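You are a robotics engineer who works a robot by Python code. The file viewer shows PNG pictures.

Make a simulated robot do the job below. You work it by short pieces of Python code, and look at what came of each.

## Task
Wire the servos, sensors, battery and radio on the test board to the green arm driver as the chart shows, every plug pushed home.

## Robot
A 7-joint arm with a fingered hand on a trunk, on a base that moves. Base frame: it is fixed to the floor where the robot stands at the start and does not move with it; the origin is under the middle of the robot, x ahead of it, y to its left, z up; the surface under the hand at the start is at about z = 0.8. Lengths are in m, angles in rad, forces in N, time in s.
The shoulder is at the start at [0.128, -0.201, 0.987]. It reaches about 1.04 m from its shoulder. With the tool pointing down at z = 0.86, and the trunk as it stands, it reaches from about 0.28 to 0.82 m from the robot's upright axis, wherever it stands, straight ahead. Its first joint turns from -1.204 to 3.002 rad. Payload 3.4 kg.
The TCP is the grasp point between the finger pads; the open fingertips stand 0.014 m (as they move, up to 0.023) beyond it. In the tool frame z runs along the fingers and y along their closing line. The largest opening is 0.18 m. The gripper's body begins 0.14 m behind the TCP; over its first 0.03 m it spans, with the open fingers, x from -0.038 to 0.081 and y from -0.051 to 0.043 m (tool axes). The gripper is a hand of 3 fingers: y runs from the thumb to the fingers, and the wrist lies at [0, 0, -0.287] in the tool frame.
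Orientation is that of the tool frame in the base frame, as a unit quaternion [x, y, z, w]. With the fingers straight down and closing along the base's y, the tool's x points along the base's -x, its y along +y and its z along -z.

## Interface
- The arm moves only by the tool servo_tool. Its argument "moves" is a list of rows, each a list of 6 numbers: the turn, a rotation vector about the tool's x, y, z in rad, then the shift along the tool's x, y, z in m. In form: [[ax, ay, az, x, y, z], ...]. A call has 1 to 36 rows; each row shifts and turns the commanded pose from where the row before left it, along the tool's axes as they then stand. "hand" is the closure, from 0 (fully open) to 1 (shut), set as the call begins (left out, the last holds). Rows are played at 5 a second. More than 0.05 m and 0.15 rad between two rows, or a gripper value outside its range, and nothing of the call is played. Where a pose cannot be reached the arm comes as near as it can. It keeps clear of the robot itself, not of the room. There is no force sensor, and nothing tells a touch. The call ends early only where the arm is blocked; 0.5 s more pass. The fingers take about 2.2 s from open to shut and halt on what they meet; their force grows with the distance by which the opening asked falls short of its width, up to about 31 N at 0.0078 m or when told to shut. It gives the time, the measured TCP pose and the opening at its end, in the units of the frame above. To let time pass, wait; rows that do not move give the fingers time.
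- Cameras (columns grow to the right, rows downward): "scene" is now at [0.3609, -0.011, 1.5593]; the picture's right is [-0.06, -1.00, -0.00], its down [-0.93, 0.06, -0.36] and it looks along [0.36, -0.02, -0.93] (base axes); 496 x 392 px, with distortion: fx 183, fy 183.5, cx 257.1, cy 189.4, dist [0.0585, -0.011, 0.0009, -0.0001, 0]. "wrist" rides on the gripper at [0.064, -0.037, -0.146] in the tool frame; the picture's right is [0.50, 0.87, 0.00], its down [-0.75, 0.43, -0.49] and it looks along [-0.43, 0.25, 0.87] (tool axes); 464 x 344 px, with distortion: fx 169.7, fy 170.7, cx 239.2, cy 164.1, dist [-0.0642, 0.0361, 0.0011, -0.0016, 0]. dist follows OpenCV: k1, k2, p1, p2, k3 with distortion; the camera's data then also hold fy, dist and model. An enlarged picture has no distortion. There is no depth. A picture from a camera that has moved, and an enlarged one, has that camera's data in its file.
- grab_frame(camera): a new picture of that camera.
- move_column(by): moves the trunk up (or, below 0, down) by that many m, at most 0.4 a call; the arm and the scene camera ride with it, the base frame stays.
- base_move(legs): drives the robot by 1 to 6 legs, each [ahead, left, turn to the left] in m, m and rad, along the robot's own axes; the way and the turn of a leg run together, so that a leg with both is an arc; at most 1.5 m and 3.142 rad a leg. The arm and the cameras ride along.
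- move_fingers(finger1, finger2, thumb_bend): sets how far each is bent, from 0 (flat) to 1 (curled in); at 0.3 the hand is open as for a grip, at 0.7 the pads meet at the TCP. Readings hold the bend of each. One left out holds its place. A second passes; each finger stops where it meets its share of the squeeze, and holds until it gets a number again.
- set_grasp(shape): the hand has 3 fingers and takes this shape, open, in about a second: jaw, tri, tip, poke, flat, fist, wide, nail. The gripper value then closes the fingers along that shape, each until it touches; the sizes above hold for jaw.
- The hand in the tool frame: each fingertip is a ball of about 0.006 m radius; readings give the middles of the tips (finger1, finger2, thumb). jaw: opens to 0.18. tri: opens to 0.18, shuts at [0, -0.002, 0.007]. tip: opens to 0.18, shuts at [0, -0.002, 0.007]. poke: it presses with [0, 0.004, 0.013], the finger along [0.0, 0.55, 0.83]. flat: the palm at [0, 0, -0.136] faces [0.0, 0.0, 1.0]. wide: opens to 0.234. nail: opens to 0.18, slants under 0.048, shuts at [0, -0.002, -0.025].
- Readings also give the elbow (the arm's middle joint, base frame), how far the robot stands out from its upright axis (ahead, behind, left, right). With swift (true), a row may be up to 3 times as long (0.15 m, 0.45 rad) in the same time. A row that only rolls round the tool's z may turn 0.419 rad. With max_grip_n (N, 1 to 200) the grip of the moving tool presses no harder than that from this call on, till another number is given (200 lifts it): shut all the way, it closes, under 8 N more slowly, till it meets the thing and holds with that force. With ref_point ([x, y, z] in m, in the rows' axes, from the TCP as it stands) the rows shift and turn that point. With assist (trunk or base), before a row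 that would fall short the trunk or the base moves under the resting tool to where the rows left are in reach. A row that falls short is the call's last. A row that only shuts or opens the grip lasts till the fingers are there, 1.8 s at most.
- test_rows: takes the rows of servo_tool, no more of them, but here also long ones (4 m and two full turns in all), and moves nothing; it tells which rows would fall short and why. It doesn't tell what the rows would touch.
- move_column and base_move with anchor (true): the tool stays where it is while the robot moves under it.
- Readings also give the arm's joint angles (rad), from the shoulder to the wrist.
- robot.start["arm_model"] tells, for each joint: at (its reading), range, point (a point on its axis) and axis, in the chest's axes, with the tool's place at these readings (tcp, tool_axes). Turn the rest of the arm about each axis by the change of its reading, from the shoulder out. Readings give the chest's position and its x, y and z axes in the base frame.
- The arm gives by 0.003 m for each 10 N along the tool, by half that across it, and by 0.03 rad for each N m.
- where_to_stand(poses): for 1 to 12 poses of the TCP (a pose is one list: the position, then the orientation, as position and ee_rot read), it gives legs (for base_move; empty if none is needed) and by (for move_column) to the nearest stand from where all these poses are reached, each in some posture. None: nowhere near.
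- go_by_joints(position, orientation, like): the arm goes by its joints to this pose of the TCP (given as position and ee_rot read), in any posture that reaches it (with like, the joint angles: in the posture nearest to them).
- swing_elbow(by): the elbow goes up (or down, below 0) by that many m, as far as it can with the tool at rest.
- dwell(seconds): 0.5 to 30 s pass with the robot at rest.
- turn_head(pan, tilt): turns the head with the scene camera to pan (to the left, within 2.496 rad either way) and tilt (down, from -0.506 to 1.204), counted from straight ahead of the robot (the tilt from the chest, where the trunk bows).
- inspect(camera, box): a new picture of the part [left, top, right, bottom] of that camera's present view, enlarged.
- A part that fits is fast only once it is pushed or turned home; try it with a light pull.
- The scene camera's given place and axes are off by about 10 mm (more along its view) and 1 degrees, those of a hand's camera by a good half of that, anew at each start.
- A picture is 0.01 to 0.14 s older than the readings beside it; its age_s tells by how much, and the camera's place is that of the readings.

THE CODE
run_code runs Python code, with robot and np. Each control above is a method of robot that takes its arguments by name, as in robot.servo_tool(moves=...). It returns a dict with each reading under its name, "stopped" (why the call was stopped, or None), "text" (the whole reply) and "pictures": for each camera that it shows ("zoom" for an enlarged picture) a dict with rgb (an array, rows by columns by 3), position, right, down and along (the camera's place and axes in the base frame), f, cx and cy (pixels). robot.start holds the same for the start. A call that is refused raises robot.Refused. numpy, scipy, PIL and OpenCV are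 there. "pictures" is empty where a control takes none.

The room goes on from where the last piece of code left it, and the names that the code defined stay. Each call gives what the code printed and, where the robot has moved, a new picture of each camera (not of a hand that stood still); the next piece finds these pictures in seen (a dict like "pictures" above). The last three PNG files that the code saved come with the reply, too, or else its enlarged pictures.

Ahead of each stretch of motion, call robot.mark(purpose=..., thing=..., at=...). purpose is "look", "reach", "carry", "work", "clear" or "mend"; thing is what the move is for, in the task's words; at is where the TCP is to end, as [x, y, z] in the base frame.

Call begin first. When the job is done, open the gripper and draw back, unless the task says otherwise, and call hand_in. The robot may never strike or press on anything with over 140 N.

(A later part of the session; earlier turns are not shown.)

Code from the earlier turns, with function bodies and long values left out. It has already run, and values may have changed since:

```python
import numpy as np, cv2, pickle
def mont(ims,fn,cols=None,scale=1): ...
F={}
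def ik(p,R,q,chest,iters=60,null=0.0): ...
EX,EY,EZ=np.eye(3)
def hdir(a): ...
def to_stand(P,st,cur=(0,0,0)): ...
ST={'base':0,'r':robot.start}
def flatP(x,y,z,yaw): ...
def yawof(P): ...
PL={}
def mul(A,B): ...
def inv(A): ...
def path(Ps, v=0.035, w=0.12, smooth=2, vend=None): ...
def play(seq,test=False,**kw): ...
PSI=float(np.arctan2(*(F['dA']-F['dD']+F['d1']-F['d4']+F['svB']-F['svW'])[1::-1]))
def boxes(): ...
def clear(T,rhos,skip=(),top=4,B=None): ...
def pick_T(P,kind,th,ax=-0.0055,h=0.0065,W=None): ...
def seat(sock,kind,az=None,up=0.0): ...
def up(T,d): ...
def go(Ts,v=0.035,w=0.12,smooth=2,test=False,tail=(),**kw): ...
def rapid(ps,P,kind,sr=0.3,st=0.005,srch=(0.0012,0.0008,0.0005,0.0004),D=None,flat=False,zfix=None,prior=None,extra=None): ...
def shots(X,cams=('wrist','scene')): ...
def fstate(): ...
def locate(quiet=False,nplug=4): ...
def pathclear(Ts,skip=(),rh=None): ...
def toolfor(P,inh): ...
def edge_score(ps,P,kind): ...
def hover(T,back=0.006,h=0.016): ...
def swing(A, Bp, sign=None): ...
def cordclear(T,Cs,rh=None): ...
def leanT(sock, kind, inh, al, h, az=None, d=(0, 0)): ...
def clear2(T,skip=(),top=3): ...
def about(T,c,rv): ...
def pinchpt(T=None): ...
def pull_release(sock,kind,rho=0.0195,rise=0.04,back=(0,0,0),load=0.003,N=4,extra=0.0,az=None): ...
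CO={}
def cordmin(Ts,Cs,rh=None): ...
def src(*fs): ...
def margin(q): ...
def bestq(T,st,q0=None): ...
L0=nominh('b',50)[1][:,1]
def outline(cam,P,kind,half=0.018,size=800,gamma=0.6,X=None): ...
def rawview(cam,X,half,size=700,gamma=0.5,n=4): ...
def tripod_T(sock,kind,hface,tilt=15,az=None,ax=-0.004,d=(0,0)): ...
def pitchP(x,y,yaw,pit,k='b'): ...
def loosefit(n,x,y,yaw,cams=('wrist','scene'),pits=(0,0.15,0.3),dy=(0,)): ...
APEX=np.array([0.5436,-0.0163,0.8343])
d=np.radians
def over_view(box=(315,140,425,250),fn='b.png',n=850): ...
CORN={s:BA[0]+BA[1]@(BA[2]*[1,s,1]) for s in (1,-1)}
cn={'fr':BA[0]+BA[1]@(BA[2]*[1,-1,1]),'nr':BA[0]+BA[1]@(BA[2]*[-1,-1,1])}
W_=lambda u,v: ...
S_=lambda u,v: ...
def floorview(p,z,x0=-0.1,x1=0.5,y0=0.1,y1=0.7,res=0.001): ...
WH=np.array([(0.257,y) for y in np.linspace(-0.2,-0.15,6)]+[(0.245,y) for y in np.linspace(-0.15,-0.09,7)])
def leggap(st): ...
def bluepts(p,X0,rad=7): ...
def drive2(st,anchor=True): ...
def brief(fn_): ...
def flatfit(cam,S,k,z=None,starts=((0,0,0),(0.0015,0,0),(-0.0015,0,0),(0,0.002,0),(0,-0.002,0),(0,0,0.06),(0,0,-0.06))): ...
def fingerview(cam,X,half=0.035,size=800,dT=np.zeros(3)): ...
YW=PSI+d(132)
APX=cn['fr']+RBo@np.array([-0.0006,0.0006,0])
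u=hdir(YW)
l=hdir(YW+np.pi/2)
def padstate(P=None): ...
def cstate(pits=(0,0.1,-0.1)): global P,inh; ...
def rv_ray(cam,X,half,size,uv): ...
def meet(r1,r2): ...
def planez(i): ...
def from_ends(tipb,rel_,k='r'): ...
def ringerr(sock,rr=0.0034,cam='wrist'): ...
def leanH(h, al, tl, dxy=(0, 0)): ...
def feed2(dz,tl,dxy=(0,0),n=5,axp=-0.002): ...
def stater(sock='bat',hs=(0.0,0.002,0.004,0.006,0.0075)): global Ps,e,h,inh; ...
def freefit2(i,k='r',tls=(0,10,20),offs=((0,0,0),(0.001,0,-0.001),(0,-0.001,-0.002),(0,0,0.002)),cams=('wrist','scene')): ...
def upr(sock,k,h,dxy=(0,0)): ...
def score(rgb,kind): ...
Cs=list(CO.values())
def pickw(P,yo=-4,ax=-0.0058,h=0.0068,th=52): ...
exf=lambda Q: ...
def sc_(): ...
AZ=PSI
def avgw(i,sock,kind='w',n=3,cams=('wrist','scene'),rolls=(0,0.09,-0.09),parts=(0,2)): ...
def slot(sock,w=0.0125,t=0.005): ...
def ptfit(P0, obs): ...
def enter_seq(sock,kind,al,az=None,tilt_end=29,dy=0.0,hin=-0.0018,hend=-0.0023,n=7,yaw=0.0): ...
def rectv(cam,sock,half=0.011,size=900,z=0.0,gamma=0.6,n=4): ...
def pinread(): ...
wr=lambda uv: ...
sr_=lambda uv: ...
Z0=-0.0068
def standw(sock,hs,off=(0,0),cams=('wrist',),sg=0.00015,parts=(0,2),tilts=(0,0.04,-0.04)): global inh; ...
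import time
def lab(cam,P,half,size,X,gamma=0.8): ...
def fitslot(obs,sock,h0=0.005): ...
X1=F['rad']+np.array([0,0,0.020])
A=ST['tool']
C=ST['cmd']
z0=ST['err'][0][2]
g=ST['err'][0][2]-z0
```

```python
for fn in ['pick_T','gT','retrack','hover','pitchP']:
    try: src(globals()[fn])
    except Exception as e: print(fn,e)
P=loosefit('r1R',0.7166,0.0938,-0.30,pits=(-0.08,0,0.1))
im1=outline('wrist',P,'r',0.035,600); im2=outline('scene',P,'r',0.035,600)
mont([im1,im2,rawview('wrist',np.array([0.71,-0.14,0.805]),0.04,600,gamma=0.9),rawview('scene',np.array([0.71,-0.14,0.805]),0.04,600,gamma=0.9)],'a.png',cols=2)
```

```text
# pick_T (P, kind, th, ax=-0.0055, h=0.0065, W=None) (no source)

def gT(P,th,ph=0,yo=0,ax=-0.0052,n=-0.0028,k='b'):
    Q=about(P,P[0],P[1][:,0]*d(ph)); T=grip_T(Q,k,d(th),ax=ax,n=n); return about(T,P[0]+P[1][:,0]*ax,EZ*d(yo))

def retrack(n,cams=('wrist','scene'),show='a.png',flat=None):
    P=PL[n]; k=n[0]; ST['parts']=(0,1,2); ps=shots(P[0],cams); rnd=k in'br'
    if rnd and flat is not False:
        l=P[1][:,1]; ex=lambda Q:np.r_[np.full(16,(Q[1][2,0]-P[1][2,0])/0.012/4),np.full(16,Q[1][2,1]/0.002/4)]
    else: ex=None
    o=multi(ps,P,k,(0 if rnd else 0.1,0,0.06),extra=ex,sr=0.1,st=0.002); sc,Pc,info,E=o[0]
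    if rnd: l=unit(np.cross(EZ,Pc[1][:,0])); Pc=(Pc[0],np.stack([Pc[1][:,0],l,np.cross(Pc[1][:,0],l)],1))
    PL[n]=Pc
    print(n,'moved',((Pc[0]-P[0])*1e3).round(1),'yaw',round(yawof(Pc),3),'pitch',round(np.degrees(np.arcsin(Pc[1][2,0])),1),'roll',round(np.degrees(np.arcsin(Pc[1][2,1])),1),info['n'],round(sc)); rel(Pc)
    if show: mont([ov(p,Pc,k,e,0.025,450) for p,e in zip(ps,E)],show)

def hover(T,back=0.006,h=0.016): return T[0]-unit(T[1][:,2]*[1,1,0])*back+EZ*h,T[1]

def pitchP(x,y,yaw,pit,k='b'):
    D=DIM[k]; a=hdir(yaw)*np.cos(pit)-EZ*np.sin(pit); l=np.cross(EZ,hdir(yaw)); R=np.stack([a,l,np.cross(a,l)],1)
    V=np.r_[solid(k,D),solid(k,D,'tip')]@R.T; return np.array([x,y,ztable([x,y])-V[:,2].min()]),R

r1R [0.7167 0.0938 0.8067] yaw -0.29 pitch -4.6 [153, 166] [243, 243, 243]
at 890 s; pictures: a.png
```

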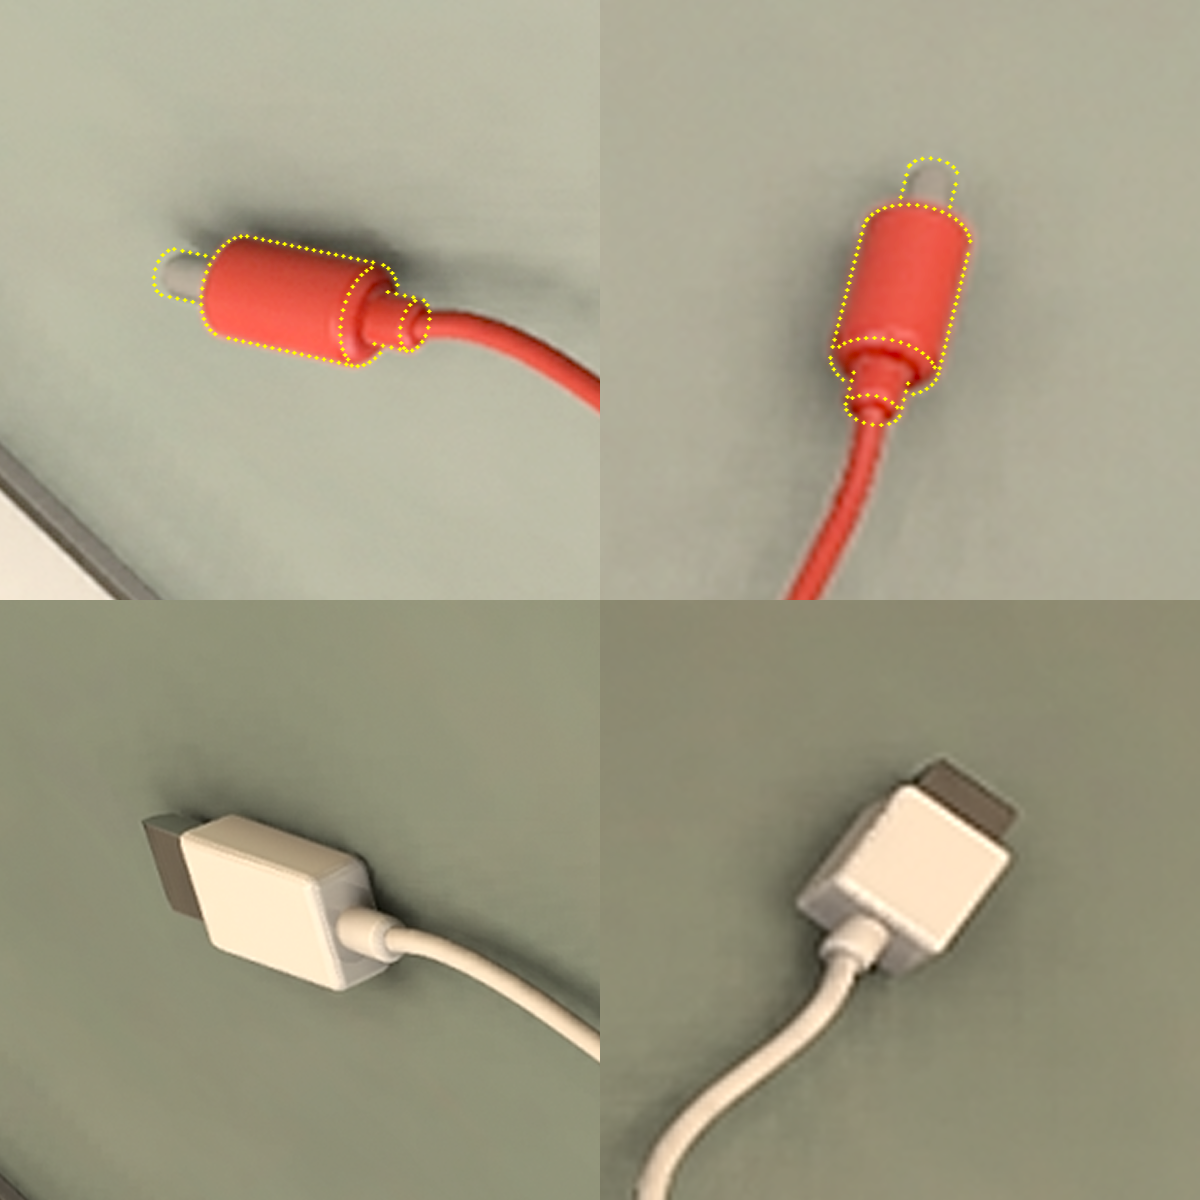

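```python
import linecache,inspect
ks=[k for k in linecache.cache if not k.startswith('/')]; print(len(ks),ks[-5:])
print('YW',YW,'APX',APX,'u',u,'l',l); print('cn',cn); print('CORN',CORN); print('APEX',APEX); print('AZ',AZ,'L0',L0,'Z0',Z0)
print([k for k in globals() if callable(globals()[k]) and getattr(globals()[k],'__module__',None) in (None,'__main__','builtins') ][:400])
```

```text
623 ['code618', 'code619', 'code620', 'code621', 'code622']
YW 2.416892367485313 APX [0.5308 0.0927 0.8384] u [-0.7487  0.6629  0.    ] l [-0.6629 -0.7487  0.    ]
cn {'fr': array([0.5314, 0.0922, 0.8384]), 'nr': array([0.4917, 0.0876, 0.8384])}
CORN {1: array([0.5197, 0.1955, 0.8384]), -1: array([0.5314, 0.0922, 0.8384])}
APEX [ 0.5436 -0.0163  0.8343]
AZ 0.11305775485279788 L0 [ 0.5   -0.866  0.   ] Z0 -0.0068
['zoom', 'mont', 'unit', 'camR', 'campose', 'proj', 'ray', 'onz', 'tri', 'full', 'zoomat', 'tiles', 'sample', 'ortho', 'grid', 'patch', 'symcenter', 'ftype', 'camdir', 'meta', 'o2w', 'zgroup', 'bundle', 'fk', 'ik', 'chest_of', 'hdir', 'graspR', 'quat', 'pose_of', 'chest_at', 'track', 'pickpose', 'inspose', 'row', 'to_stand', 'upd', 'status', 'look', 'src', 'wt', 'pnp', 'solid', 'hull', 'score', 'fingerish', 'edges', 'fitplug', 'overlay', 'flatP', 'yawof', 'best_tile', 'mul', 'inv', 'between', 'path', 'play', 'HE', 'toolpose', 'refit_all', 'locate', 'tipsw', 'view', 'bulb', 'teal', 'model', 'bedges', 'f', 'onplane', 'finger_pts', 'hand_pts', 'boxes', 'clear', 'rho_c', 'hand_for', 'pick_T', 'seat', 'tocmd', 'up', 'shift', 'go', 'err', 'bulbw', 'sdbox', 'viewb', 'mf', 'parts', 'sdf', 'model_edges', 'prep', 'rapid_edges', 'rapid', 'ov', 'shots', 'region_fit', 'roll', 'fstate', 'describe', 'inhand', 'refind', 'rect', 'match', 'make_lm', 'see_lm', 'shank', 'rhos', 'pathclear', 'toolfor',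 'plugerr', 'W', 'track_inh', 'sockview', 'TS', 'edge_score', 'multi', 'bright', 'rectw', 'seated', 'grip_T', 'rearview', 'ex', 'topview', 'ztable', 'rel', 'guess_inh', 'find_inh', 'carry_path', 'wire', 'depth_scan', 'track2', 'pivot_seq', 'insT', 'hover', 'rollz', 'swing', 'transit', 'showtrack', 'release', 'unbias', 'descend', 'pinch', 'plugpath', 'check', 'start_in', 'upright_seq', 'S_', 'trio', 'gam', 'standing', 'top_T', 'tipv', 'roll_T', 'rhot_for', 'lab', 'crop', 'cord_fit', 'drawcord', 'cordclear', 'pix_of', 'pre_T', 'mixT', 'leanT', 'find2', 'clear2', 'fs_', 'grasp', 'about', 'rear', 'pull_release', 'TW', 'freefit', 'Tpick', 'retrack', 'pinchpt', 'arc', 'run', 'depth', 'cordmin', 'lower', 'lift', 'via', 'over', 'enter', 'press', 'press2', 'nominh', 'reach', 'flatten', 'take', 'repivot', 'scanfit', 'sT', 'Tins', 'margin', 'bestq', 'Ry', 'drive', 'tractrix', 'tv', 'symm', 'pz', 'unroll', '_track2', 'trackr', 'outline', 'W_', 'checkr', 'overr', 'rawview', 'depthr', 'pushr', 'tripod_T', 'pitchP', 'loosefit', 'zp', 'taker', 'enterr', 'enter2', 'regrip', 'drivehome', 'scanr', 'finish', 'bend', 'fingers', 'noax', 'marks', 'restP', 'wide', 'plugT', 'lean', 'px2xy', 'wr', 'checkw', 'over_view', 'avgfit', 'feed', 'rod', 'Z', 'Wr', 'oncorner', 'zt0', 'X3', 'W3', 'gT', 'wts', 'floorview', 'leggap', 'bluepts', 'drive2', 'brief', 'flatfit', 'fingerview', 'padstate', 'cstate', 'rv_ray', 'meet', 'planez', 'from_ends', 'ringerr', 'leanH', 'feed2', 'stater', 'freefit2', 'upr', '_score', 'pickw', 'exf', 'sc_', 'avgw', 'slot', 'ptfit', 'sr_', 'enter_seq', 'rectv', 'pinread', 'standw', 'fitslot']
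at 890 s; pictures: none, as the robot has not moved
```

```python
cells={int(k[4:]):''.join(linecache.cache[k][2]) for k in ks if k.startswith('code')}
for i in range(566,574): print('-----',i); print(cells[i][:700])
print(CO['r1'][::2].round(3).tolist(),np.linalg.norm(np.diff(CO['r1'],axis=0),axis=1).sum())
ST['parts']=(0,1,2); S0=pitchP(0.708,-0.143,-0.55,0.15,'w'); ps=shots(S0[0],('wrist','scene')); out=[]
for p in ps: p.pop('occ',None)
for pt in (0.05,0.2,0.35):
  for yw in (-0.75,-0.55,-0.35):
    for dx in (0,0.004):
      S=pitchP(0.708+dx,-0.143-dx,yw,pt,'w'); Pc,info,E=rapid(ps,S,'w',sr=0.3,st=0.01,srch=(0.004,0.003,0.002,0.0012,0.0008,0.0005)); out.append((edge_score(ps,Pc,'w'),Pc,info))
out.sort(key=lambda a:-a[0]); Pw=out[0][1]; print([round(o[0]) for o in out],Pw[0],yawof(Pw),np.degrees(np.arcsin(Pw[1][2,:2])))
mont([outline('wrist',Pw,'w',0.03,600,gamma=1),outline('scene',Pw,'w',0.03,600,gamma=1)],'a.png'); over_view((300,165,410,250),'b.png',1000)
```

```text
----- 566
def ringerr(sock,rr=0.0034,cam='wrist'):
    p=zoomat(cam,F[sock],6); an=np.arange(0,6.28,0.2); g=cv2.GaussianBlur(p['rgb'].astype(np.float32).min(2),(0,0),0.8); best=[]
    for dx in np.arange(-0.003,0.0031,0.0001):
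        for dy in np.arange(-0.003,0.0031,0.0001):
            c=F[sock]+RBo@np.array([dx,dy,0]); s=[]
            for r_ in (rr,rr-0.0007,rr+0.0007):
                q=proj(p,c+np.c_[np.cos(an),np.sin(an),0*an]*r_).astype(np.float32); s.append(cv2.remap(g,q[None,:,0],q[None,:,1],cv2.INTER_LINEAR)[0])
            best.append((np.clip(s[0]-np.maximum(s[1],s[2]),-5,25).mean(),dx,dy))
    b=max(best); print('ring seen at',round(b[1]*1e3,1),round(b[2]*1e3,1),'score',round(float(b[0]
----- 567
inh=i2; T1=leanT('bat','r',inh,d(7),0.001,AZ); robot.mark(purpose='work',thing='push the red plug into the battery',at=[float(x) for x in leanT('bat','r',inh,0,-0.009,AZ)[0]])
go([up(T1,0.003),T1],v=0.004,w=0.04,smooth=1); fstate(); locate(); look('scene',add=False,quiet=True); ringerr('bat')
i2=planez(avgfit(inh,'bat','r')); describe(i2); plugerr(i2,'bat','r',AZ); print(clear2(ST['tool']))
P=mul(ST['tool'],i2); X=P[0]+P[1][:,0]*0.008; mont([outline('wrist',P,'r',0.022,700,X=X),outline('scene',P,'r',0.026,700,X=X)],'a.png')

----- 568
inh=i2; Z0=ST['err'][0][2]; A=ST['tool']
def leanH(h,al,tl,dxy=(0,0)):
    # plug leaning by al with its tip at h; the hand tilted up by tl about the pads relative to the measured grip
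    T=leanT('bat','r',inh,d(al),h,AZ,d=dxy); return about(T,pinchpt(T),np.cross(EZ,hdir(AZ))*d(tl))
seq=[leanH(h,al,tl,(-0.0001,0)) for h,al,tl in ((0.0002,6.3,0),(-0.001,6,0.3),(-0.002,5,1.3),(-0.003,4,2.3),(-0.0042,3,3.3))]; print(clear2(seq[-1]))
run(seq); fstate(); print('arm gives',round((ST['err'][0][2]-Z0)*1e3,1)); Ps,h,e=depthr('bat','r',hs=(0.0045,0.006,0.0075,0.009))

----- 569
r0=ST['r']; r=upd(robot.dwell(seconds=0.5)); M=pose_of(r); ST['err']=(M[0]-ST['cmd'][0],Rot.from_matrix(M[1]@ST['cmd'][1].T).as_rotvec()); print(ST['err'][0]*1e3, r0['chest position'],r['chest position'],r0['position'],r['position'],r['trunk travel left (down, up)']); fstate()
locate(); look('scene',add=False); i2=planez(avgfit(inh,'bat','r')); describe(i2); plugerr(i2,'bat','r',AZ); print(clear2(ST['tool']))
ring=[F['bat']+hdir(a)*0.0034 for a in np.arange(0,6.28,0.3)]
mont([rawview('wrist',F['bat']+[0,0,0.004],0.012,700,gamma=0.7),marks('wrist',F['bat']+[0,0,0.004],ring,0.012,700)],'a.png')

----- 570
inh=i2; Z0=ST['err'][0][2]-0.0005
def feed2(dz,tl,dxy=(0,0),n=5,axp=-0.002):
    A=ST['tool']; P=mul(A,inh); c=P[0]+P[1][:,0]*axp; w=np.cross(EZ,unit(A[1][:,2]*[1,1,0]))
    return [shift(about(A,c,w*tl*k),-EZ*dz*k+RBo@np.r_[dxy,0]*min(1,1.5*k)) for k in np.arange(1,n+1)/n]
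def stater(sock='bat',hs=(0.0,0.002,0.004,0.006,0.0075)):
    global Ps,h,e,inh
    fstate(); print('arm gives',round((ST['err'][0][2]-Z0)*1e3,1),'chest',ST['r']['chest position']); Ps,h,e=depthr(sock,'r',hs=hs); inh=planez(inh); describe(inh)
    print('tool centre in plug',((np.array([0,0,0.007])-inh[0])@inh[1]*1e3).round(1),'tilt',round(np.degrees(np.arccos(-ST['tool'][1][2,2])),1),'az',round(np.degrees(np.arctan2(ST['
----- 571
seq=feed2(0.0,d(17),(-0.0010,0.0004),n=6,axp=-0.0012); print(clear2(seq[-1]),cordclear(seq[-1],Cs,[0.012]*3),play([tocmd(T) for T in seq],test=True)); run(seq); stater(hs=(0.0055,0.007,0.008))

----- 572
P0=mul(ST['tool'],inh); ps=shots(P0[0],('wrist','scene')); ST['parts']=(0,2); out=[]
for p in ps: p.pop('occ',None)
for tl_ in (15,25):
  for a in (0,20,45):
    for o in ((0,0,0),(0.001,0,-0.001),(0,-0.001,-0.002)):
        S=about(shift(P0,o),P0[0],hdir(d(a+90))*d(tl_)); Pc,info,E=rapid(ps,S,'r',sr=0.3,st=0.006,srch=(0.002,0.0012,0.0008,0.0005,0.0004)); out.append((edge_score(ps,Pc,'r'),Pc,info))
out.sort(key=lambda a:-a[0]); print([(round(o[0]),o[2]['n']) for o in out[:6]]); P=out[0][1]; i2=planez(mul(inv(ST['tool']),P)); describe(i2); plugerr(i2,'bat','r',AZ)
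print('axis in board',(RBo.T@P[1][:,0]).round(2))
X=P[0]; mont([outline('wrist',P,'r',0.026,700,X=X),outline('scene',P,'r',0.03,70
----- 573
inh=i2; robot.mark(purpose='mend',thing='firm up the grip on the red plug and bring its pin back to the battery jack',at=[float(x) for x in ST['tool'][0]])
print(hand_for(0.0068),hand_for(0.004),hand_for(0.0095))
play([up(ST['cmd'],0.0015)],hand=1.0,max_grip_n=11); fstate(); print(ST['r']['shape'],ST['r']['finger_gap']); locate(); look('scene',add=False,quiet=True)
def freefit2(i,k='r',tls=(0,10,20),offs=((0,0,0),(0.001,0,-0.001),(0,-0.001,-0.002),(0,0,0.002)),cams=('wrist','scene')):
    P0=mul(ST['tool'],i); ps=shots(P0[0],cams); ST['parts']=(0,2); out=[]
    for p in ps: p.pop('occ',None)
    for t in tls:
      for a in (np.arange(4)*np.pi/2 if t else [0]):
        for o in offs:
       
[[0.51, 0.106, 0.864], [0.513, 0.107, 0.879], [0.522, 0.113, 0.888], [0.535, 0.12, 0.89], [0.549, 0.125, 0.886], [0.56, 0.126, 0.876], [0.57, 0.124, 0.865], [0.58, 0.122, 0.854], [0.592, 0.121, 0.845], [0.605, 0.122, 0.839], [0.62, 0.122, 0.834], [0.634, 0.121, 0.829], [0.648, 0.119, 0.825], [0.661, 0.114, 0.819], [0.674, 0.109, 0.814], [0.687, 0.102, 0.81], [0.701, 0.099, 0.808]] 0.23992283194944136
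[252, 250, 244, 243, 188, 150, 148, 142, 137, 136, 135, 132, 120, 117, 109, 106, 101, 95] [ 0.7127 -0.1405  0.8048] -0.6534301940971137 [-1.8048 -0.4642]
at 890 s; pictures: a.png, b.png
```

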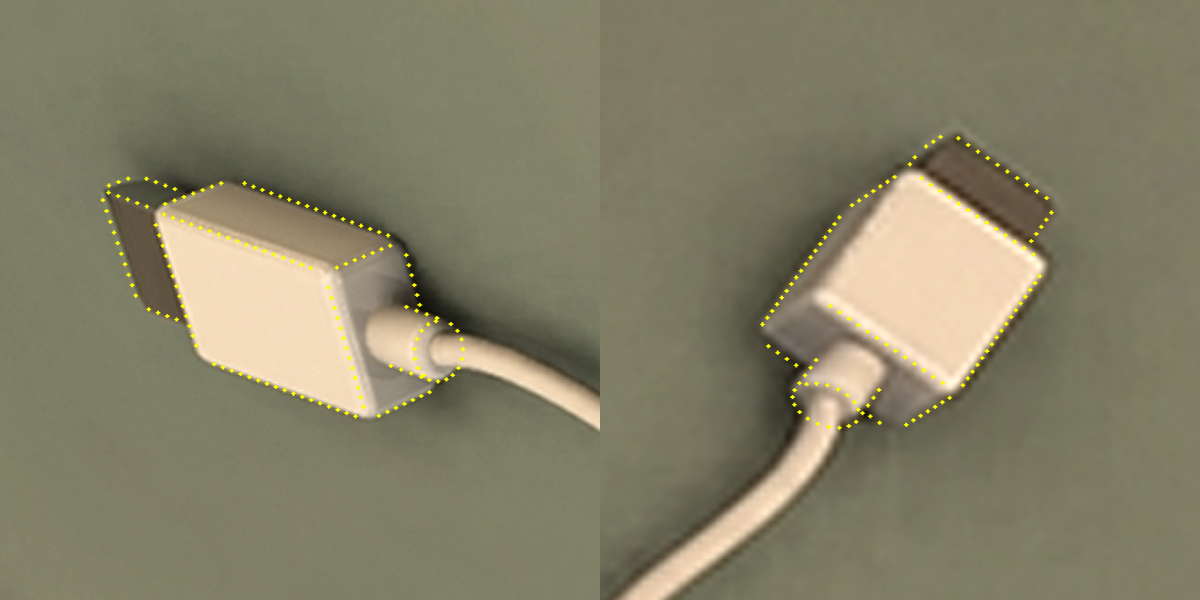

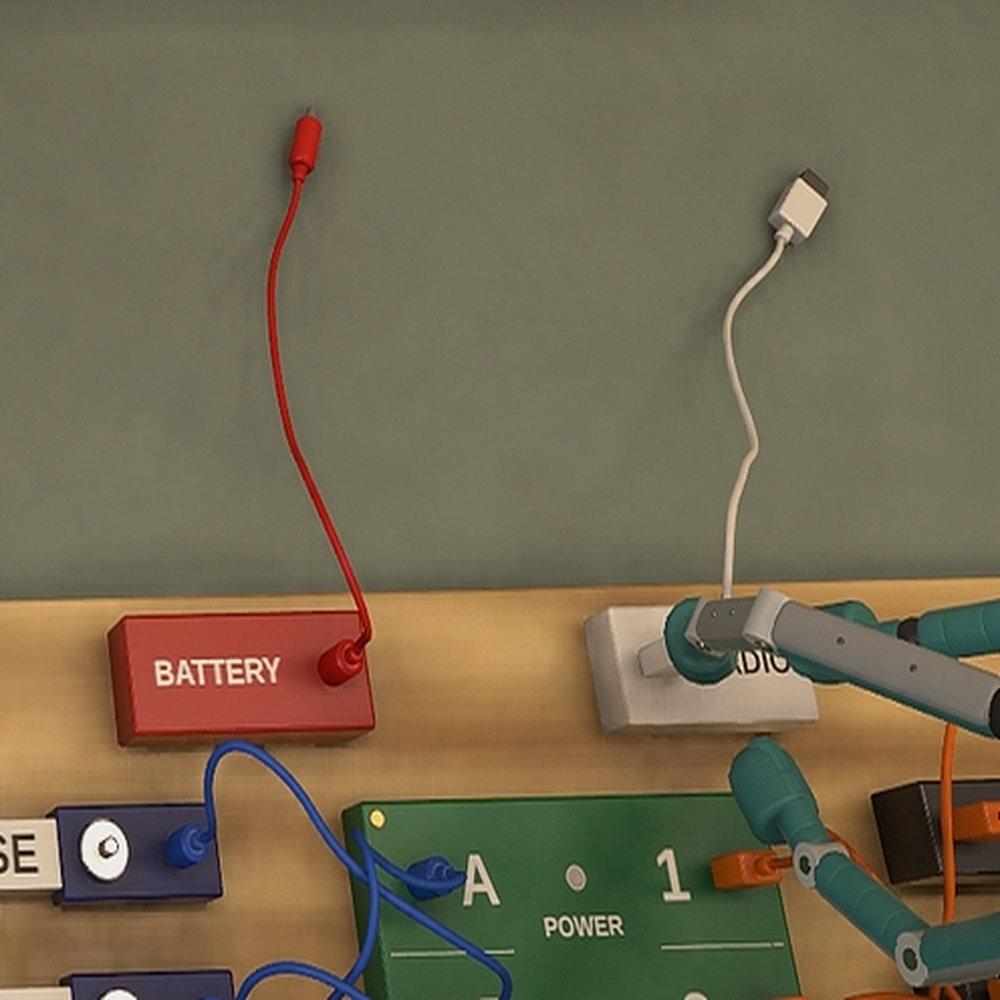

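```python
PL['w1R']=flatP(0.7127,-0.1405,0.805,-0.653)
r=ST['r']; cur=tuple(r['robot x, y, heading']); ch=(np.array(r['chest position']),np.array(r['chest axes']).T); print(cur,r['joint angles'],ST['tool'][0])
P=PL['r1R']; Tr=pick_T(flatP(P[0][0],P[0][1],0.806,yawof(P)),'r',d(58),ax=-0.005,h=0.006); H=hover(Tr,0.004,0.018); A=ST['tool']
f,an,ro=swing(A,H,1); print(np.degrees([an,ro]))
Ts=[(A[0]+[0.002,0.006,0.022],f(0.05)),(np.array([0.60,0.02,0.925]),f(0.45)),(H[0]+[-0.018,-0.006,0.04],f(0.93)),H]
print(cordmin(Ts,Cs,[0.0165]*3), pathclear(Ts,rh=[0.0165]*3), clear(Tr,[0.0165]*3)); print(go(Ts+[Tr],v=0.04,w=0.13,test=True))
inhP=mul(inv(Tr),flatP(P[0][0],P[0][1],0.806,yawof(P)))
q=np.array(ST['r']['joint angles'])
def chain(Ts,q):
    for T in Ts:
        Tl=to_stand(T,cur,cur); q,e_,pts=ik(Tl[0],Tl[1],q,ch,iters=40,null=0.05); print(T[0].round(3),q.round(2),round(e_,4),pts[3].round(2))
    return q
q=chain(Ts+[Tr],q)
YW=PSI+d(-135); APX=CORN[1].copy(); a=hdir(YW); Pr=(APX+a*0.0058+EZ*0.012,np.stack([a,np.cross(EZ,a),EZ],1)); Bp=toolfor(Pr,inhP)
f2,an,ro=swing(Tr,Bp,-1); print(np.degrees([an,ro]))
q=chain([(Tr[0]*(1-s)+Bp[0]*s+EZ*0.03*np.sin(np.pi*s),f2(s)) for s in (0.25,0.5,0.75,1)],q)
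Bp2=about(Bp,pinchpt(Bp),-hdir(YW+np.pi/2)*d(12)); q=chain([Bp2],q); print(clear2(Bp2))
Ti=tripod_T('dP','r',0.010,18,d(6),-0.004); f3,an,ro=swing(Bp2,Ti,-1); print(np.degrees([an,ro]))
q=chain([(Bp2[0]*(1-s)+Ti[0]*s+EZ*0.05*np.sin(np.pi*s),f3(s)) for s in (0.25,0.5,0.75,1)],q)
print([ (j['range']) for j in robot.start['arm_model']['joints']] if 'joints' in robot.start['arm_model'] else robot.start['arm_model'].keys())
```

```text
(-0.0194, 0.3512, 0.174) [-0.307, 1.368, 1.4, 2.011, -1.513, 1.951, 1.368] [ 0.5037 -0.0394  0.898 ]
[ 16.9084 200.3893]
(1.3, 'f1.49', 0) (((7.2, 'r1R', 'th.0'), 46), 47) [(-0.6, 'table', 'f2.0'), (2.0, 'r1R', 'f1.0'), (58.8, 'chart', 'f1.47'), (87.8, 'cab_bat', 'palm')]
would fall short: row 13, 17, 18, 19, 20, 21, 22, 23, 24, 25, 26, 27, 28 (row 13: joint 7 at its end (1 is at the shoulder); short by 0.004 m and 0.052 rad; another posture of the arm reaches the last pose; with assist the robot looks for a place from which the rows are in reach)
[ 0.506 -0.033  0.92 ] [-0.31  1.41  1.43  1.99 -1.5   1.96  1.56] 0.0 [ 0.19 -0.21  0.96]
[0.6   0.02  0.925] [-0.29  1.66  1.22  1.93 -1.58  1.74  3.  ] 0.033 [ 0.25 -0.19  1.03]
[0.692 0.09  0.874] [-0.73  1.9   1.45  1.89 -1.8   1.57  3.  ] 0.6033 [ 0.34 -0.15  1.05]
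[0.71  0.096 0.834] [-1.15  1.98  2.01  1.92 -2.07  1.74  3.  ] 0.6776 [ 0.37 -0.14  1.01]
[0.714 0.095 0.816] [-1.15  2.57  1.91  2.51 -2.86  2.01  3.  ] 0.9375 [0.51 0.05 1.01]
[  52.0989 -257.0668]
[0.665 0.119 0.848] [-1.15  2.57  2.34  2.51 -2.86  2.01  3.  ] 0.6951 [0.5  0.04 1.02]
[0.616 0.144 0.868] [-0.61  2.22  1.23  1.74 -1.49  1.84  3.  ] 0.0631 [ 0.41 -0.07  1.12]
[0.567 0.169 0.87 ] [-0.57  2.35  1.1   1.68 -1.27  1.91  2.17] 0.0 [ 0.43 -0.03  1.14]
[0.518 0.193 0.86 ] [-0.62  2.45  1.04  1.65 -1.1   1.97  1.14] 0.0 [ 0.45 -0.    1.14]
[0.52  0.195 0.861] [-0.62  2.57  0.88  1.53 -1.02  2.01  1.07] 0.0221 [0.46 0.04 1.15]
[(11.3, 'battery', 'th.0'), (11.6, 'battery', 'f2.0'), (25.0, 'battery', 'f1.0')]
[  57.7499 -309.0526]
[0.502 0.149 0.897] [-0.45  2.35  0.98  1.76 -1.12  2.   -0.26] 0.0 [ 0.41 -0.04  1.17]
[0.485 0.102 0.913] [-0.33  2.06  1.08  1.95 -1.23  1.99 -1.66] 0.0 [ 0.34 -0.13  1.13]
[0.468 0.055 0.899] [-0.23  1.71  1.16  2.12 -1.36  1.99 -3.  ] 0.0368 [ 0.26 -0.19  1.05]
[0.45  0.008 0.865] [-0.04  1.28  1.15  2.23 -1.5   2.01 -3.  ] 0.5204 [ 0.19 -0.2   0.91]
dict_keys(['at', 'range', 'point', 'axis', 'slides', 'tcp', 'tool_axes'])
at 890 s; pictures: scene, wrist
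```

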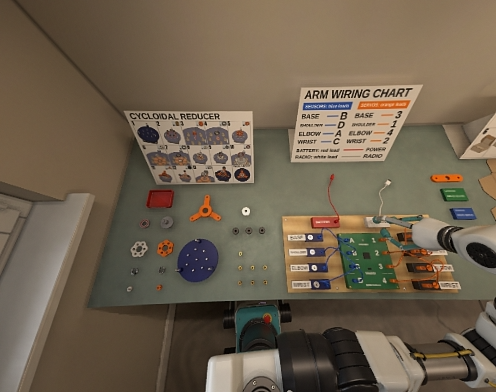

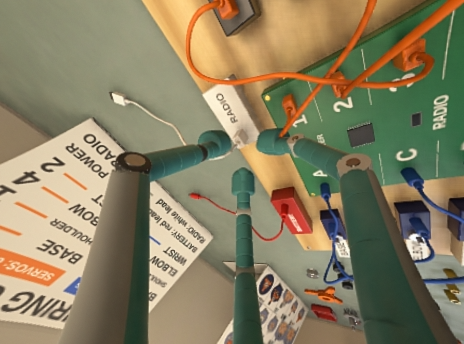

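```python
f,an,ro=swing(A,H,-1); print(np.degrees([an,ro]))
Ts=[(A[0]+[0.002,0.004,0.024],f(0.05)),(np.array([0.60,0.02,0.925]),f(0.45)),(H[0]+[-0.018,-0.006,0.04],f(0.93)),H]
print(cordmin(Ts,Cs,[0.0165]*3), pathclear(Ts,rh=[0.0165]*3), clear(Tr,[0.0165]*3)); print(go(Ts+[Tr],v=0.04,w=0.13,test=True))
q=chain(Ts+[Tr],np.array(ST['r']['joint angles']))
f2,an,ro=swing(Tr,Bp,1); print(np.degrees([an,ro]))
q=chain([(Tr[0]*(1-s)+Bp[0]*s+EZ*0.03*np.sin(np.pi*s),f2(s)) for s in (0.25,0.5,0.75,1)],q)
q=chain([Bp2],q); print(clear2(Bp2))
f3,an,ro=swing(Bp2,Ti,1); print(np.degrees([an,ro]))
q=chain([(Bp2[0]*(1-s)+Ti[0]*s+EZ*0.05*np.sin(np.pi*s),f3(s)) for s in (0.25,0.5,0.75,1)],q)
print(robot.start['arm_model']['range']); print(bestq(Bp,cur),bestq(Bp2,cur))
```

```text
[  16.9084 -159.6107]
(-0.6, 'f1.50', 0) (((7.2, 'r1R', 'th.0'), 39), 40) [(-0.6, 'table', 'f2.0'), (2.0, 'r1R', 'f1.0'), (58.8, 'chart', 'f1.47'), (87.8, 'cab_bat', 'palm')]
every row is in reach
[ 0.506 -0.035  0.922] [-0.31  1.41  1.43  1.98 -1.5   1.97  1.24] 0.0 [ 0.19 -0.21  0.96]
[0.6   0.02  0.925] [-0.35  1.66  1.29  1.93 -1.58  1.74  0.28] 0.0 [ 0.25 -0.19  1.03]
[0.692 0.09  0.874] [-0.46  1.93  1.12  1.89 -1.74  1.47 -0.8 ] 0.0 [ 0.33 -0.15  1.08]
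[0.71  0.096 0.834] [-0.48  1.98  1.02  1.89 -1.79  1.36 -0.93] 0.0 [ 0.34 -0.14  1.09]
[0.714 0.095 0.816] [-0.47  1.99  0.96  1.89 -1.81  1.31 -0.91] 0.0 [ 0.34 -0.14  1.09]
[ 52.0989 102.9332]
[0.665 0.119 0.848] [-0.42  2.14  0.95  1.82 -1.58  1.53 -0.44] 0.0 [ 0.37 -0.1   1.13]
[0.616 0.144 0.868] [-0.39  2.3   0.91  1.74 -1.36  1.67  0.04] 0.0 [ 0.39 -0.06  1.17]
[0.567 0.169 0.87 ] [-0.39  2.43  0.83  1.69 -1.15  1.76  0.54] 0.0 [ 0.41 -0.02  1.19]
[0.518 0.193 0.86 ] [-0.43  2.55  0.75  1.67 -0.97  1.81  1.03] 0.0 [0.43 0.02 1.2 ]
[0.52  0.195 0.861] [-0.62  2.57  0.88  1.53 -1.02  2.01  1.07] 0.0221 [0.46 0.04 1.15]
[(11.3, 'battery', 'th.0'), (11.6, 'battery', 'f2.0'), (25.0, 'battery', 'f1.0')]
[57.7499 50.9474]
[0.502 0.149 0.897] [-0.33  2.41  0.81  1.77 -1.06  1.9   1.25] 0.0 [ 0.39 -0.03  1.2 ]
[0.485 0.102 0.913] [-0.05  2.16  0.71  1.96 -1.14  1.83  1.41] 0.0 [ 0.31 -0.11  1.19]
[0.468 0.055 0.899] [ 0.27  1.78  0.6   2.13 -1.31  1.88  1.56] 0.0 [ 0.24 -0.19  1.08]
[0.45  0.008 0.865] [-0.14  1.29  1.25  2.24 -1.5   2.01  1.55] 0.0 [ 0.18 -0.21  0.91]
[[-1.15192, 2.96706], [-0.40143, 2.56563], [-2.56563, 2.56563], [0.03491, 2.51327], [-2.86234, 2.86234], [-2.00713, 2.00713], [-3.00197, 3.00197]]
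(np.float64(0.06109138332524871), array([-0.5054,  2.5019,  0.8695,  1.6602, -1.0229,  1.8757,  1.0794]), array([0.4356, 0.0101, 1.1757])) (np.float64(-1.1097365900622334), array([-0.615 ,  2.5656,  0.878 ,  1.5319, -1.0197,  2.0071,  1.0695]), array([0.4611, 0.0361, 1.1535]))
at 890 s; pictures: scene, wrist
```

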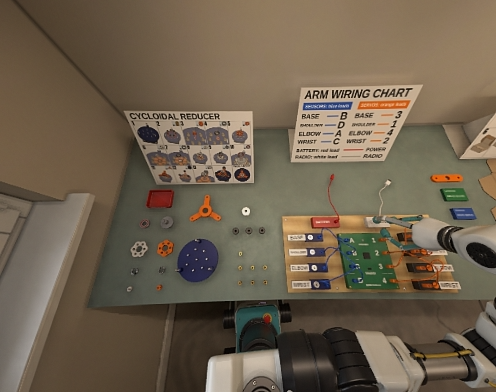

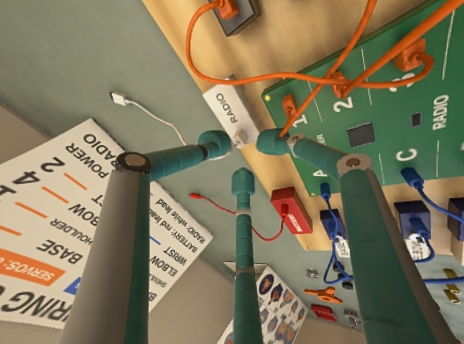

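```python
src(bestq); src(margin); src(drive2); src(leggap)
Pw=PL['w1R']; Tw=pickw(Pw); inhW=mul(inv(Tw),Pw)
TdR1=leanT('dR','w',inhW,d(17),0.007); TdR2=tripod_T('dR','w',0.002,19,None,-0.004)
TdP=tripod_T('dP','r',0.004,18,d(6),-0.004)
POS={'rp':Tr,'c1':Bp,'c2':Bp2,'dP':TdP,'wp':Tw,'dR1':TdR1,'dR2':TdR2}
t0=time.time()
for st in [(-0.10,0.34,0),(-0.06,0.40,0.15),(-0.09,0.571,0),(-0.08,0.45,0.1),(-0.08,0.45,0.3),(-0.06,0.42,0.3),(-0.1,0.40,0.2)]:
    print(st,round(leggap(np.array(st)),3),{k:round(float(bestq(T,st)[0]),2) for k,T in POS.items()})
print(time.time()-t0)
```

```text
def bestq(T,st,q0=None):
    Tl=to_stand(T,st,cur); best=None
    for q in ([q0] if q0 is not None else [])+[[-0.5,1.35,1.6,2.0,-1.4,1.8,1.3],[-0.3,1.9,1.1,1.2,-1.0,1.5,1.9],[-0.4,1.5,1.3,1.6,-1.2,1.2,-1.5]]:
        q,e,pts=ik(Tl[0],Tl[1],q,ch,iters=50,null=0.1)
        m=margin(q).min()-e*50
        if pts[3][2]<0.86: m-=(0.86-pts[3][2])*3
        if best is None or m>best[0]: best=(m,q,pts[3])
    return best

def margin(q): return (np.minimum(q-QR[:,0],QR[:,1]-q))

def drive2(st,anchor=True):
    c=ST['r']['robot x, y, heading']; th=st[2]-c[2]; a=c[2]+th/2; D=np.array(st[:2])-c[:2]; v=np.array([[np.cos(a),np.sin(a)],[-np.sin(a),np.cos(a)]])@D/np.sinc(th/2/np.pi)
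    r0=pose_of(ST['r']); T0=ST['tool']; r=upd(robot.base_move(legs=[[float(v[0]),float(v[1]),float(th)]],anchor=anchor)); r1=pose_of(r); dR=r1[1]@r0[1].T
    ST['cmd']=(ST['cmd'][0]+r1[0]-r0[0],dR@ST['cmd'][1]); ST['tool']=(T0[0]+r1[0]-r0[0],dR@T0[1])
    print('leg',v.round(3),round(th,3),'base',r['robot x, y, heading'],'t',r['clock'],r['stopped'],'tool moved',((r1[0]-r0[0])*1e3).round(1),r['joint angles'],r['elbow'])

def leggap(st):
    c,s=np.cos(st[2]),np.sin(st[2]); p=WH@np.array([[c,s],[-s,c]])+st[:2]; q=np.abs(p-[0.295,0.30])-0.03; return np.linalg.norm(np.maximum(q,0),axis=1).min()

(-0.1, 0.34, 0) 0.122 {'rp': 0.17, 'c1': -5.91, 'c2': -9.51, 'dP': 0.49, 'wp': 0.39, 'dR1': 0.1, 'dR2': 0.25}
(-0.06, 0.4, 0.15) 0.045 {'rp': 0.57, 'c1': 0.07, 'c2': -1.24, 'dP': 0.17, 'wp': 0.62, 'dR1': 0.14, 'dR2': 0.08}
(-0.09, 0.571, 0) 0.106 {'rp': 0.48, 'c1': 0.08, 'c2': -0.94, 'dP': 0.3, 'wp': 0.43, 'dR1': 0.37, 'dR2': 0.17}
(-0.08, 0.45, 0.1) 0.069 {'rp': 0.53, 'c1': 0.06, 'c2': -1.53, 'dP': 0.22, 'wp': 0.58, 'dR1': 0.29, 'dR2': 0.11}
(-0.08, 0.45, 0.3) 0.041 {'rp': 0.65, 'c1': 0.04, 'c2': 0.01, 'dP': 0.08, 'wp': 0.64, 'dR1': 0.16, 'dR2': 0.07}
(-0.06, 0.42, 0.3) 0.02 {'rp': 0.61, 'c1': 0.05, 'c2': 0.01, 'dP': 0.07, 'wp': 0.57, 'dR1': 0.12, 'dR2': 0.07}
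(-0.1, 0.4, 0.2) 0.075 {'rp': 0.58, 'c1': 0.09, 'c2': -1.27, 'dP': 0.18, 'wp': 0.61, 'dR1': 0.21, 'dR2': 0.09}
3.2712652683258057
at 890 s; pictures: none, as the robot has not moved
```

```python
def cornerT(apx,yw,tb):
    a=hdir(yw); Pr=(apx+a*0.0058+EZ*0.006,np.stack([a,np.cross(EZ,a),EZ],1)); B=toolfor(Pr,inhP); return about(B,pinchpt(B),-hdir(yw+np.pi/2)*d(tb))
print(ST['r']['trunk travel left (down, up)'],ST['r']['chest position'])
res=[]
for x in (-0.10,-0.05,0.0,0.04):
  for y in (0.42,0.5,0.58,0.66):
    for hd in (-0.15,0,0.15,0.3):
        st=(x,y,hd); g=leggap(np.array(st))
        if g<0.025: continue
        res.append((round(float(bestq(cornerT(CORN[1],PSI+d(-132),10),st,[-0.5,2.3,0.9,1.6,-1.0,1.85,1.0])[0]),2),st,round(g,3)))
res.sort(reverse=True)
for m,st,g in res[:12]: print(m,st,g,{k:round(float(bestq(T,st)[0]),2) for k,T in POS.items() if k[0]!='c'})
```

```text
[-0.102, 0.44] [0.0917, 0.3627, 0.9927]
0.11 (0.04, 0.58, 0) 0.05 {'rp': 0.66, 'dP': 0.12, 'wp': 0.64, 'dR1': 0.19, 'dR2': 0.07}
0.11 (0.0, 0.66, 0) 0.13 {'rp': 0.63, 'dP': 0.16, 'wp': 0.53, 'dR1': 0.24, 'dR2': 0.08}
0.11 (-0.05, 0.66, 0) 0.142 {'rp': 0.57, 'dP': 0.23, 'wp': 0.4, 'dR1': 0.3, 'dR2': 0.12}
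0.1 (0.04, 0.66, 0) 0.13 {'rp': 0.66, 'dP': 0.11, 'wp': 0.61, 'dR1': 0.2, 'dR2': 0.06}
0.1 (0.0, 0.58, 0) 0.051 {'rp': 0.63, 'dP': 0.16, 'wp': 0.6, 'dR1': 0.25, 'dR2': 0.08}
0.1 (-0.1, 0.66, 0.15) 0.189 {'rp': 0.58, 'dP': 0.18, 'wp': 0.33, 'dR1': 0.28, 'dR2': 0.09}
0.09 (0.04, 0.66, -0.15) 0.094 {'rp': 0.6, 'dP': 0.24, 'wp': 0.5, 'dR1': 0.28, 'dR2': 0.12}
0.09 (-0.05, 0.58, 0.15) 0.096 {'rp': 0.65, 'dP': 0.12, 'wp': 0.62, 'dR1': 0.24, 'dR2': 0.07}
0.08 (0.04, 0.58, 0.15) 0.091 {'rp': 0.58, 'dP': 0.06, 'wp': 0.68, 'dR1': 0.16, 'dR2': 0.08}
0.08 (0.0, 0.58, 0.15) 0.091 {'rp': 0.67, 'dP': 0.08, 'wp': 0.67, 'dR1': 0.19, 'dR2': 0.07}
0.08 (-0.05, 0.66, 0.15) 0.173 {'rp': 0.65, 'dP': 0.12, 'wp': 0.55, 'dR1': 0.23, 'dR2': 0.07}
0.08 (-0.05, 0.5, 0.15) 0.033 {'rp': 0.64, 'dP': 0.13, 'wp': 0.63, 'dR1': 0.2, 'dR2': 0.07}
at 890 s; pictures: none, as the robot has not moved
```

```python
for st in [cur,(-0.06,0.42,0.2),(-0.07,0.46,0.2),(-0.06,0.5,0.15),(-0.05,0.55,0.1),(-0.04,0.58,0.05),(-0.05,0.60,0.0)]:
    print(st,round(leggap(np.array(st)),3),[[round(float(bestq(cornerT(CORN[1],PSI+d(yw),tb),st,[-0.5,2.3,0.9,1.6,-1.0,1.85,1.0])[0]),2) for tb in (6,10,13)] for yw in (-135,-127,-120)],{k:round(float(bestq(T,st)[0]),2) for k,T in POS.items() if k[0]=='d'})
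print([ (i,[l_ for l_ in cells[i].split('\n') if 'drive2(' in l_ or 'base_move' in l_ or 'drive(' in l_][0][:200]) for i in sorted(cells) if ('drive2(' in cells[i] or 'base_move' in cells[i] or 'drive(' in cells[i])][-10:])
print(WH.round(2).tolist()[:60:3]); print({k:(v[0].round(3).tolist(),np.round(v[2],3).tolist()) for k,v in boxes().items()})
```

```text
(-0.0194, 0.3512, 0.174) 0.021 [[0.02, -0.67, -1.29], [0.01, -0.82, -1.48], [0.0, -0.91, -1.56]] {'dP': 0.13, 'dR1': -0.05, 'dR2': 0.04}
(-0.06, 0.42, 0.2) 0.033 [[0.08, 0.03, 0.01], [0.07, 0.04, 0.01], [0.08, 0.05, 0.01]] {'dP': 0.12, 'dR1': 0.17, 'dR2': 0.06}
(-0.07, 0.46, 0.2) 0.043 [[0.09, 0.06, 0.04], [0.11, 0.08, 0.04], [0.13, 0.08, 0.05]] {'dP': 0.12, 'dR1': 0.19, 'dR2': 0.07}
(-0.06, 0.5, 0.15) 0.042 [[0.1, 0.07, 0.05], [0.12, 0.09, 0.05], [0.13, 0.1, 0.06]] {'dP': 0.14, 'dR1': 0.22, 'dR2': 0.08}
(-0.05, 0.55, 0.1) 0.061 [[0.11, 0.08, 0.06], [0.12, 0.1, 0.08], [0.14, 0.12, 0.1]] {'dP': 0.15, 'dR1': 0.25, 'dR2': 0.08}
(-0.04, 0.58, 0.05) 0.074 [[0.11, 0.09, 0.07], [0.13, 0.11, 0.08], [0.15, 0.13, 0.1]] {'dP': 0.18, 'dR1': 0.27, 'dR2': 0.09}
(-0.05, 0.6, 0.0) 0.091 [[0.1, 0.05, 0.04], [0.12, 0.08, 0.05], [0.14, 0.11, 0.07]] {'dP': 0.24, 'dR1': 0.31, 'dR2': 0.13}
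[(11, "r=upd(robot.base_move(legs=[[-0.06,0.38,0]])); ST['base']=1; print(r['text'])"), (304, 'def drive(ahead,left=0.0,turn=0.0):'), (308, "go(Ts,v=0.028,w=0.12); fstate(); drive(-0.05); locate(); look('scene',add=False,quiet=True); fstate()"), (342, "drive(-0.03,0.20); locate(); V=look('scene',add=False,quiet=False); status()"), (542, 'def drive2(st,anchor=True):')]
[[0.26, -0.2], [0.26, -0.17], [0.24, -0.15], [0.24, -0.12], [0.24, -0.09]]
{'driver': ([0.387, 0.001, 0.817], [0.092, 0.084, 0.017]), 'board': ([0.419, 0.005, 0.805], [0.134, 0.289, 0.005]), 'servoB': ([0.484, -0.166, 0.821], [0.016, 0.034, 0.021]), 'svlabB': ([0.49, -0.219, 0.823], [0.012, 0.048, 0.023]), 'sensorB': ([0.444, 0.187, 0.816], [0.015, 0.034, 0.016]), 'snlabB': ([0.437, 0.254, 0.816], [0.011, 0.034, 0.016]), 'knobB': ([0.442, 0.205, 0.82], [0.01, 0.01, 0.02]), 'shaftB': ([0.442, 0.205, 0.829], [0.003, 0.003, 0.029]), 'servoS': ([0.433, -0.172, 0.821], [0.016, 0.034, 0.021]), 'svlabS': ([0.439, -0.225, 0.823], [0.012, 0.048, 0.023]), 'sensorS': ([0.392, 0.181, 0.816], [0.015, 0.034, 0.016]), 'snlabS': ([0.385, 0.248, 0.816], [0.011, 0.034, 0.016]), 'knobS': ([0.39, 0.199, 0.82], [0.01, 0.01, 0.02]), 'shaftS': ([0.39, 0.199, 0.829], [0.003, 0.003, 0.029]), 'servoE': ([0.381, -0.178, 0.821], [0.016, 0.034, 0.021]), 'svlabE': ([0.387, -0.231, 0.823], [0.012, 0.048, 0.023]), 'sensorE': ([0.341, 0.175, 0.816], [0.015, 0.034, 0.016]), 'snlabE': ([0.333, 0.242, 0.816], [0.011, 0.034, 0.016]), 'knobE': ([0.339, 0.193, 0.82], [0.01, 0.01, 0.02]), 'shaftE': ([0.339, 0.193, 0.829], [0.003, 0.003, 0.029]), 'servoW': ([0.329, -0.184, 0.821], [0.016, 0.034, 0.021]), 'svlabW': ([0.335, -0.237, 0.823], [0.012, 0.048, 0.023]), 'sensorW': ([0.289, 0.169, 0.816], [0.015, 0.034, 0.016]), 'snlabW': ([0.281, 0.236, 0.816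], [0.011, 0.034, 0.016]), 'knobW': ([0.287, 0.187, 0.82], [0.01, 0.01, 0.02]), 'shaftW': ([0.287, 0.187, 0.829], [0.003, 0.003, 0.029]), 'battery': ([0.506, 0.142, 0.819], [0.02, 0.052, 0.019]), 'radio': ([0.528, -0.058, 0.817], [0.02, 0.04, 0.017]), 'table': ([0.66, 0.0, 0.78], [0.4, 1.5, 0.02]), 'chart': ([0.877, 0.081, 0.934], [0.16, 0.215, 0.01]), 'r1R': ([0.717, 0.094, 0.807], [0.01, 0.006, 0.006]), 'w1R': ([0.713, -0.14, 0.805], [0.01, 0.008, 0.005]), 'in_svW': ([0.327, -0.167, 0.852], [0.006, 0.008, 0.01]), 'cab_svW': ([0.327, -0.167, 0.874], [0.003, 0.003, 0.012]), 'in_svB': ([0.482, -0.149, 0.852], [0.006, 0.008, 0.01]), 'cab_svB': ([0.482, -0.149, 0.874], [0.003, 0.003, 0.012]), 'in_dB': ([0.401, 0.067, 0.844], [0.006, 0.008, 0.01]), 'cab_dB': ([0.401, 0.067, 0.866], [0.003, 0.003, 0.012]), 'in_d2': ([0.416, -0.06, 0.844], [0.006, 0.008, 0.01]), 'cab_d2': ([0.416, -0.06, 0.866], [0.003, 0.003, 0.012]), 'in_snE': ([0.343, 0.157, 0.842], [0.006, 0.008, 0.01]), 'cab_snE': ([0.343, 0.157, 0.864], [0.003, 0.003, 0.012]), 'in_dC': ([0.357, 0.062, 0.844], [0.006, 0.008, 0.01]), 'cab_dC': ([0.357, 0.062, 0.866], [0.003, 0.003, 0.012]), 'in_bat': ([0.51, 0.106, 0.848], [0.006, 0.008, 0.01]), 'cab_bat': ([0.51, 0.106, 0.87], [0.003, 0.003, 0.012]), 'in_rad': ([0.526, -0.033, 0.844], [0.006, 0.008, 0.01]), 'cab_rad': ([0.526, -0.033, 0.866], [0.003, 0.003, 0.012]), 'in_snS': ([0.394, 0.163, 0.842], [0.006, 0.008, 0.01]), 'cab_snS': ([0.394, 0.163, 0.864], [0.003, 0.003, 0.012]), 'in_d3': ([0.372, -0.065, 0.844], [0.006, 0.008, 0.01]), 'cab_d3': ([0.372, -0.065, 0.866], [0.003, 0.003, 0.012]), 'in_dA': ([0.445, 0.072, 0.844], [0.006, 0.008, 0.01]), 'cab_dA': ([0.445, 0.072, 0.866], [0.003, 0.003, 0.012]), 'in_d4': ([0.328, -0.07, 0.844], [0.006, 0.008, 0.01]), 'cab_d4': ([0.328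, -0.07, 0.866], [0.003, 0.003, 0.012]), 'in_svE': ([0.379, -0.161, 0.852], [0.006, 0.008, 0.01]), 'cab_svE': ([0.379, -0.161, 0.874], [0.003, 0.003, 0.012]), 'in_snW': ([0.291, 0.151, 0.842], [0.006, 0.008, 0.01]), 'cab_snW': ([0.291, 0.151, 0.864], [0.003, 0.003, 0.012]), 'in_dD': ([0.314, 0.057, 0.844], [0.006, 0.008, 0.01]), 'cab_dD': ([0.314, 0.057, 0.866], [0.003, 0.003, 0.012]), 'in_snB': ([0.446, 0.169, 0.842], [0.006, 0.008, 0.01]), 'cab_snB': ([0.446, 0.169, 0.864], [0.003, 0.003, 0.012]), 'in_d1': ([0.46, -0.055, 0.844], [0.006, 0.008, 0.01]), 'cab_d1': ([0.46, -0.055, 0.866], [0.003, 0.003, 0.012]), 'in_svS': ([0.431, -0.155, 0.852], [0.006, 0.008, 0.01]), 'cab_svS': ([0.431, -0.155, 0.874], [0.003, 0.003, 0.012])}
at 890 s; pictures: none, as the robot has not moved
```

```python
STN=np.array([-0.07,0.47,0.2]); c0=np.array(cur)
print([round(leggap(c0+(STN-c0)*s),3) for s in np.linspace(0,1,9)])
f,an,ro=swing(A,H,-1)
Ts=[(A[0]+[0.008,0.004,0.026],f(0.02)),(np.array([0.585,-0.025,0.935]),f(0.3)),(np.array([0.69,-0.035,0.92]),f(0.75))]
print(cordmin(Ts,Cs,[0.0165]*3), pathclear(Ts,rh=[0.0165]*3)); t_=go(Ts,v=0.04,w=0.13,test=True); print(t_)
print([ (i,cordclear(T,Cs,[0.0165]*3)) for i,T in enumerate(path([A]+Ts,0.04,0.13))][:8])
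```

```text
[np.float64(0.021), np.float64(0.013), np.float64(0.016), np.float64(0.018), np.float64(0.022), np.float64(0.026), np.float64(0.032), np.float64(0.038), np.float64(0.043)]
(-0.2, 'f1.50', 0) (((17.2, 'cab_d1', 'f1.48'), 0), 30)
every row is in reach
[(0, (np.float64(8.1), 'f1.49', np.float64(5.75))), (1, (np.float64(18.9), 'f1.50', np.float64(6.0))), (2, (np.float64(30.6), 'f1.50', np.float64(6.0))), (3, (np.float64(41.6), 'f1.50', np.float64(6.0))), (4, (np.float64(53.6), 'f1.50', np.float64(44.0))), (5, (np.float64(61.9), 'f1.50', np.float64(43.25))), (6, (np.float64(70.8), 'f1.20', np.float64(43.5))), (7, (np.float64(79.5), 'f1.21', np.float64(42.75)))]
at 890 s; pictures: scene, wrist
```

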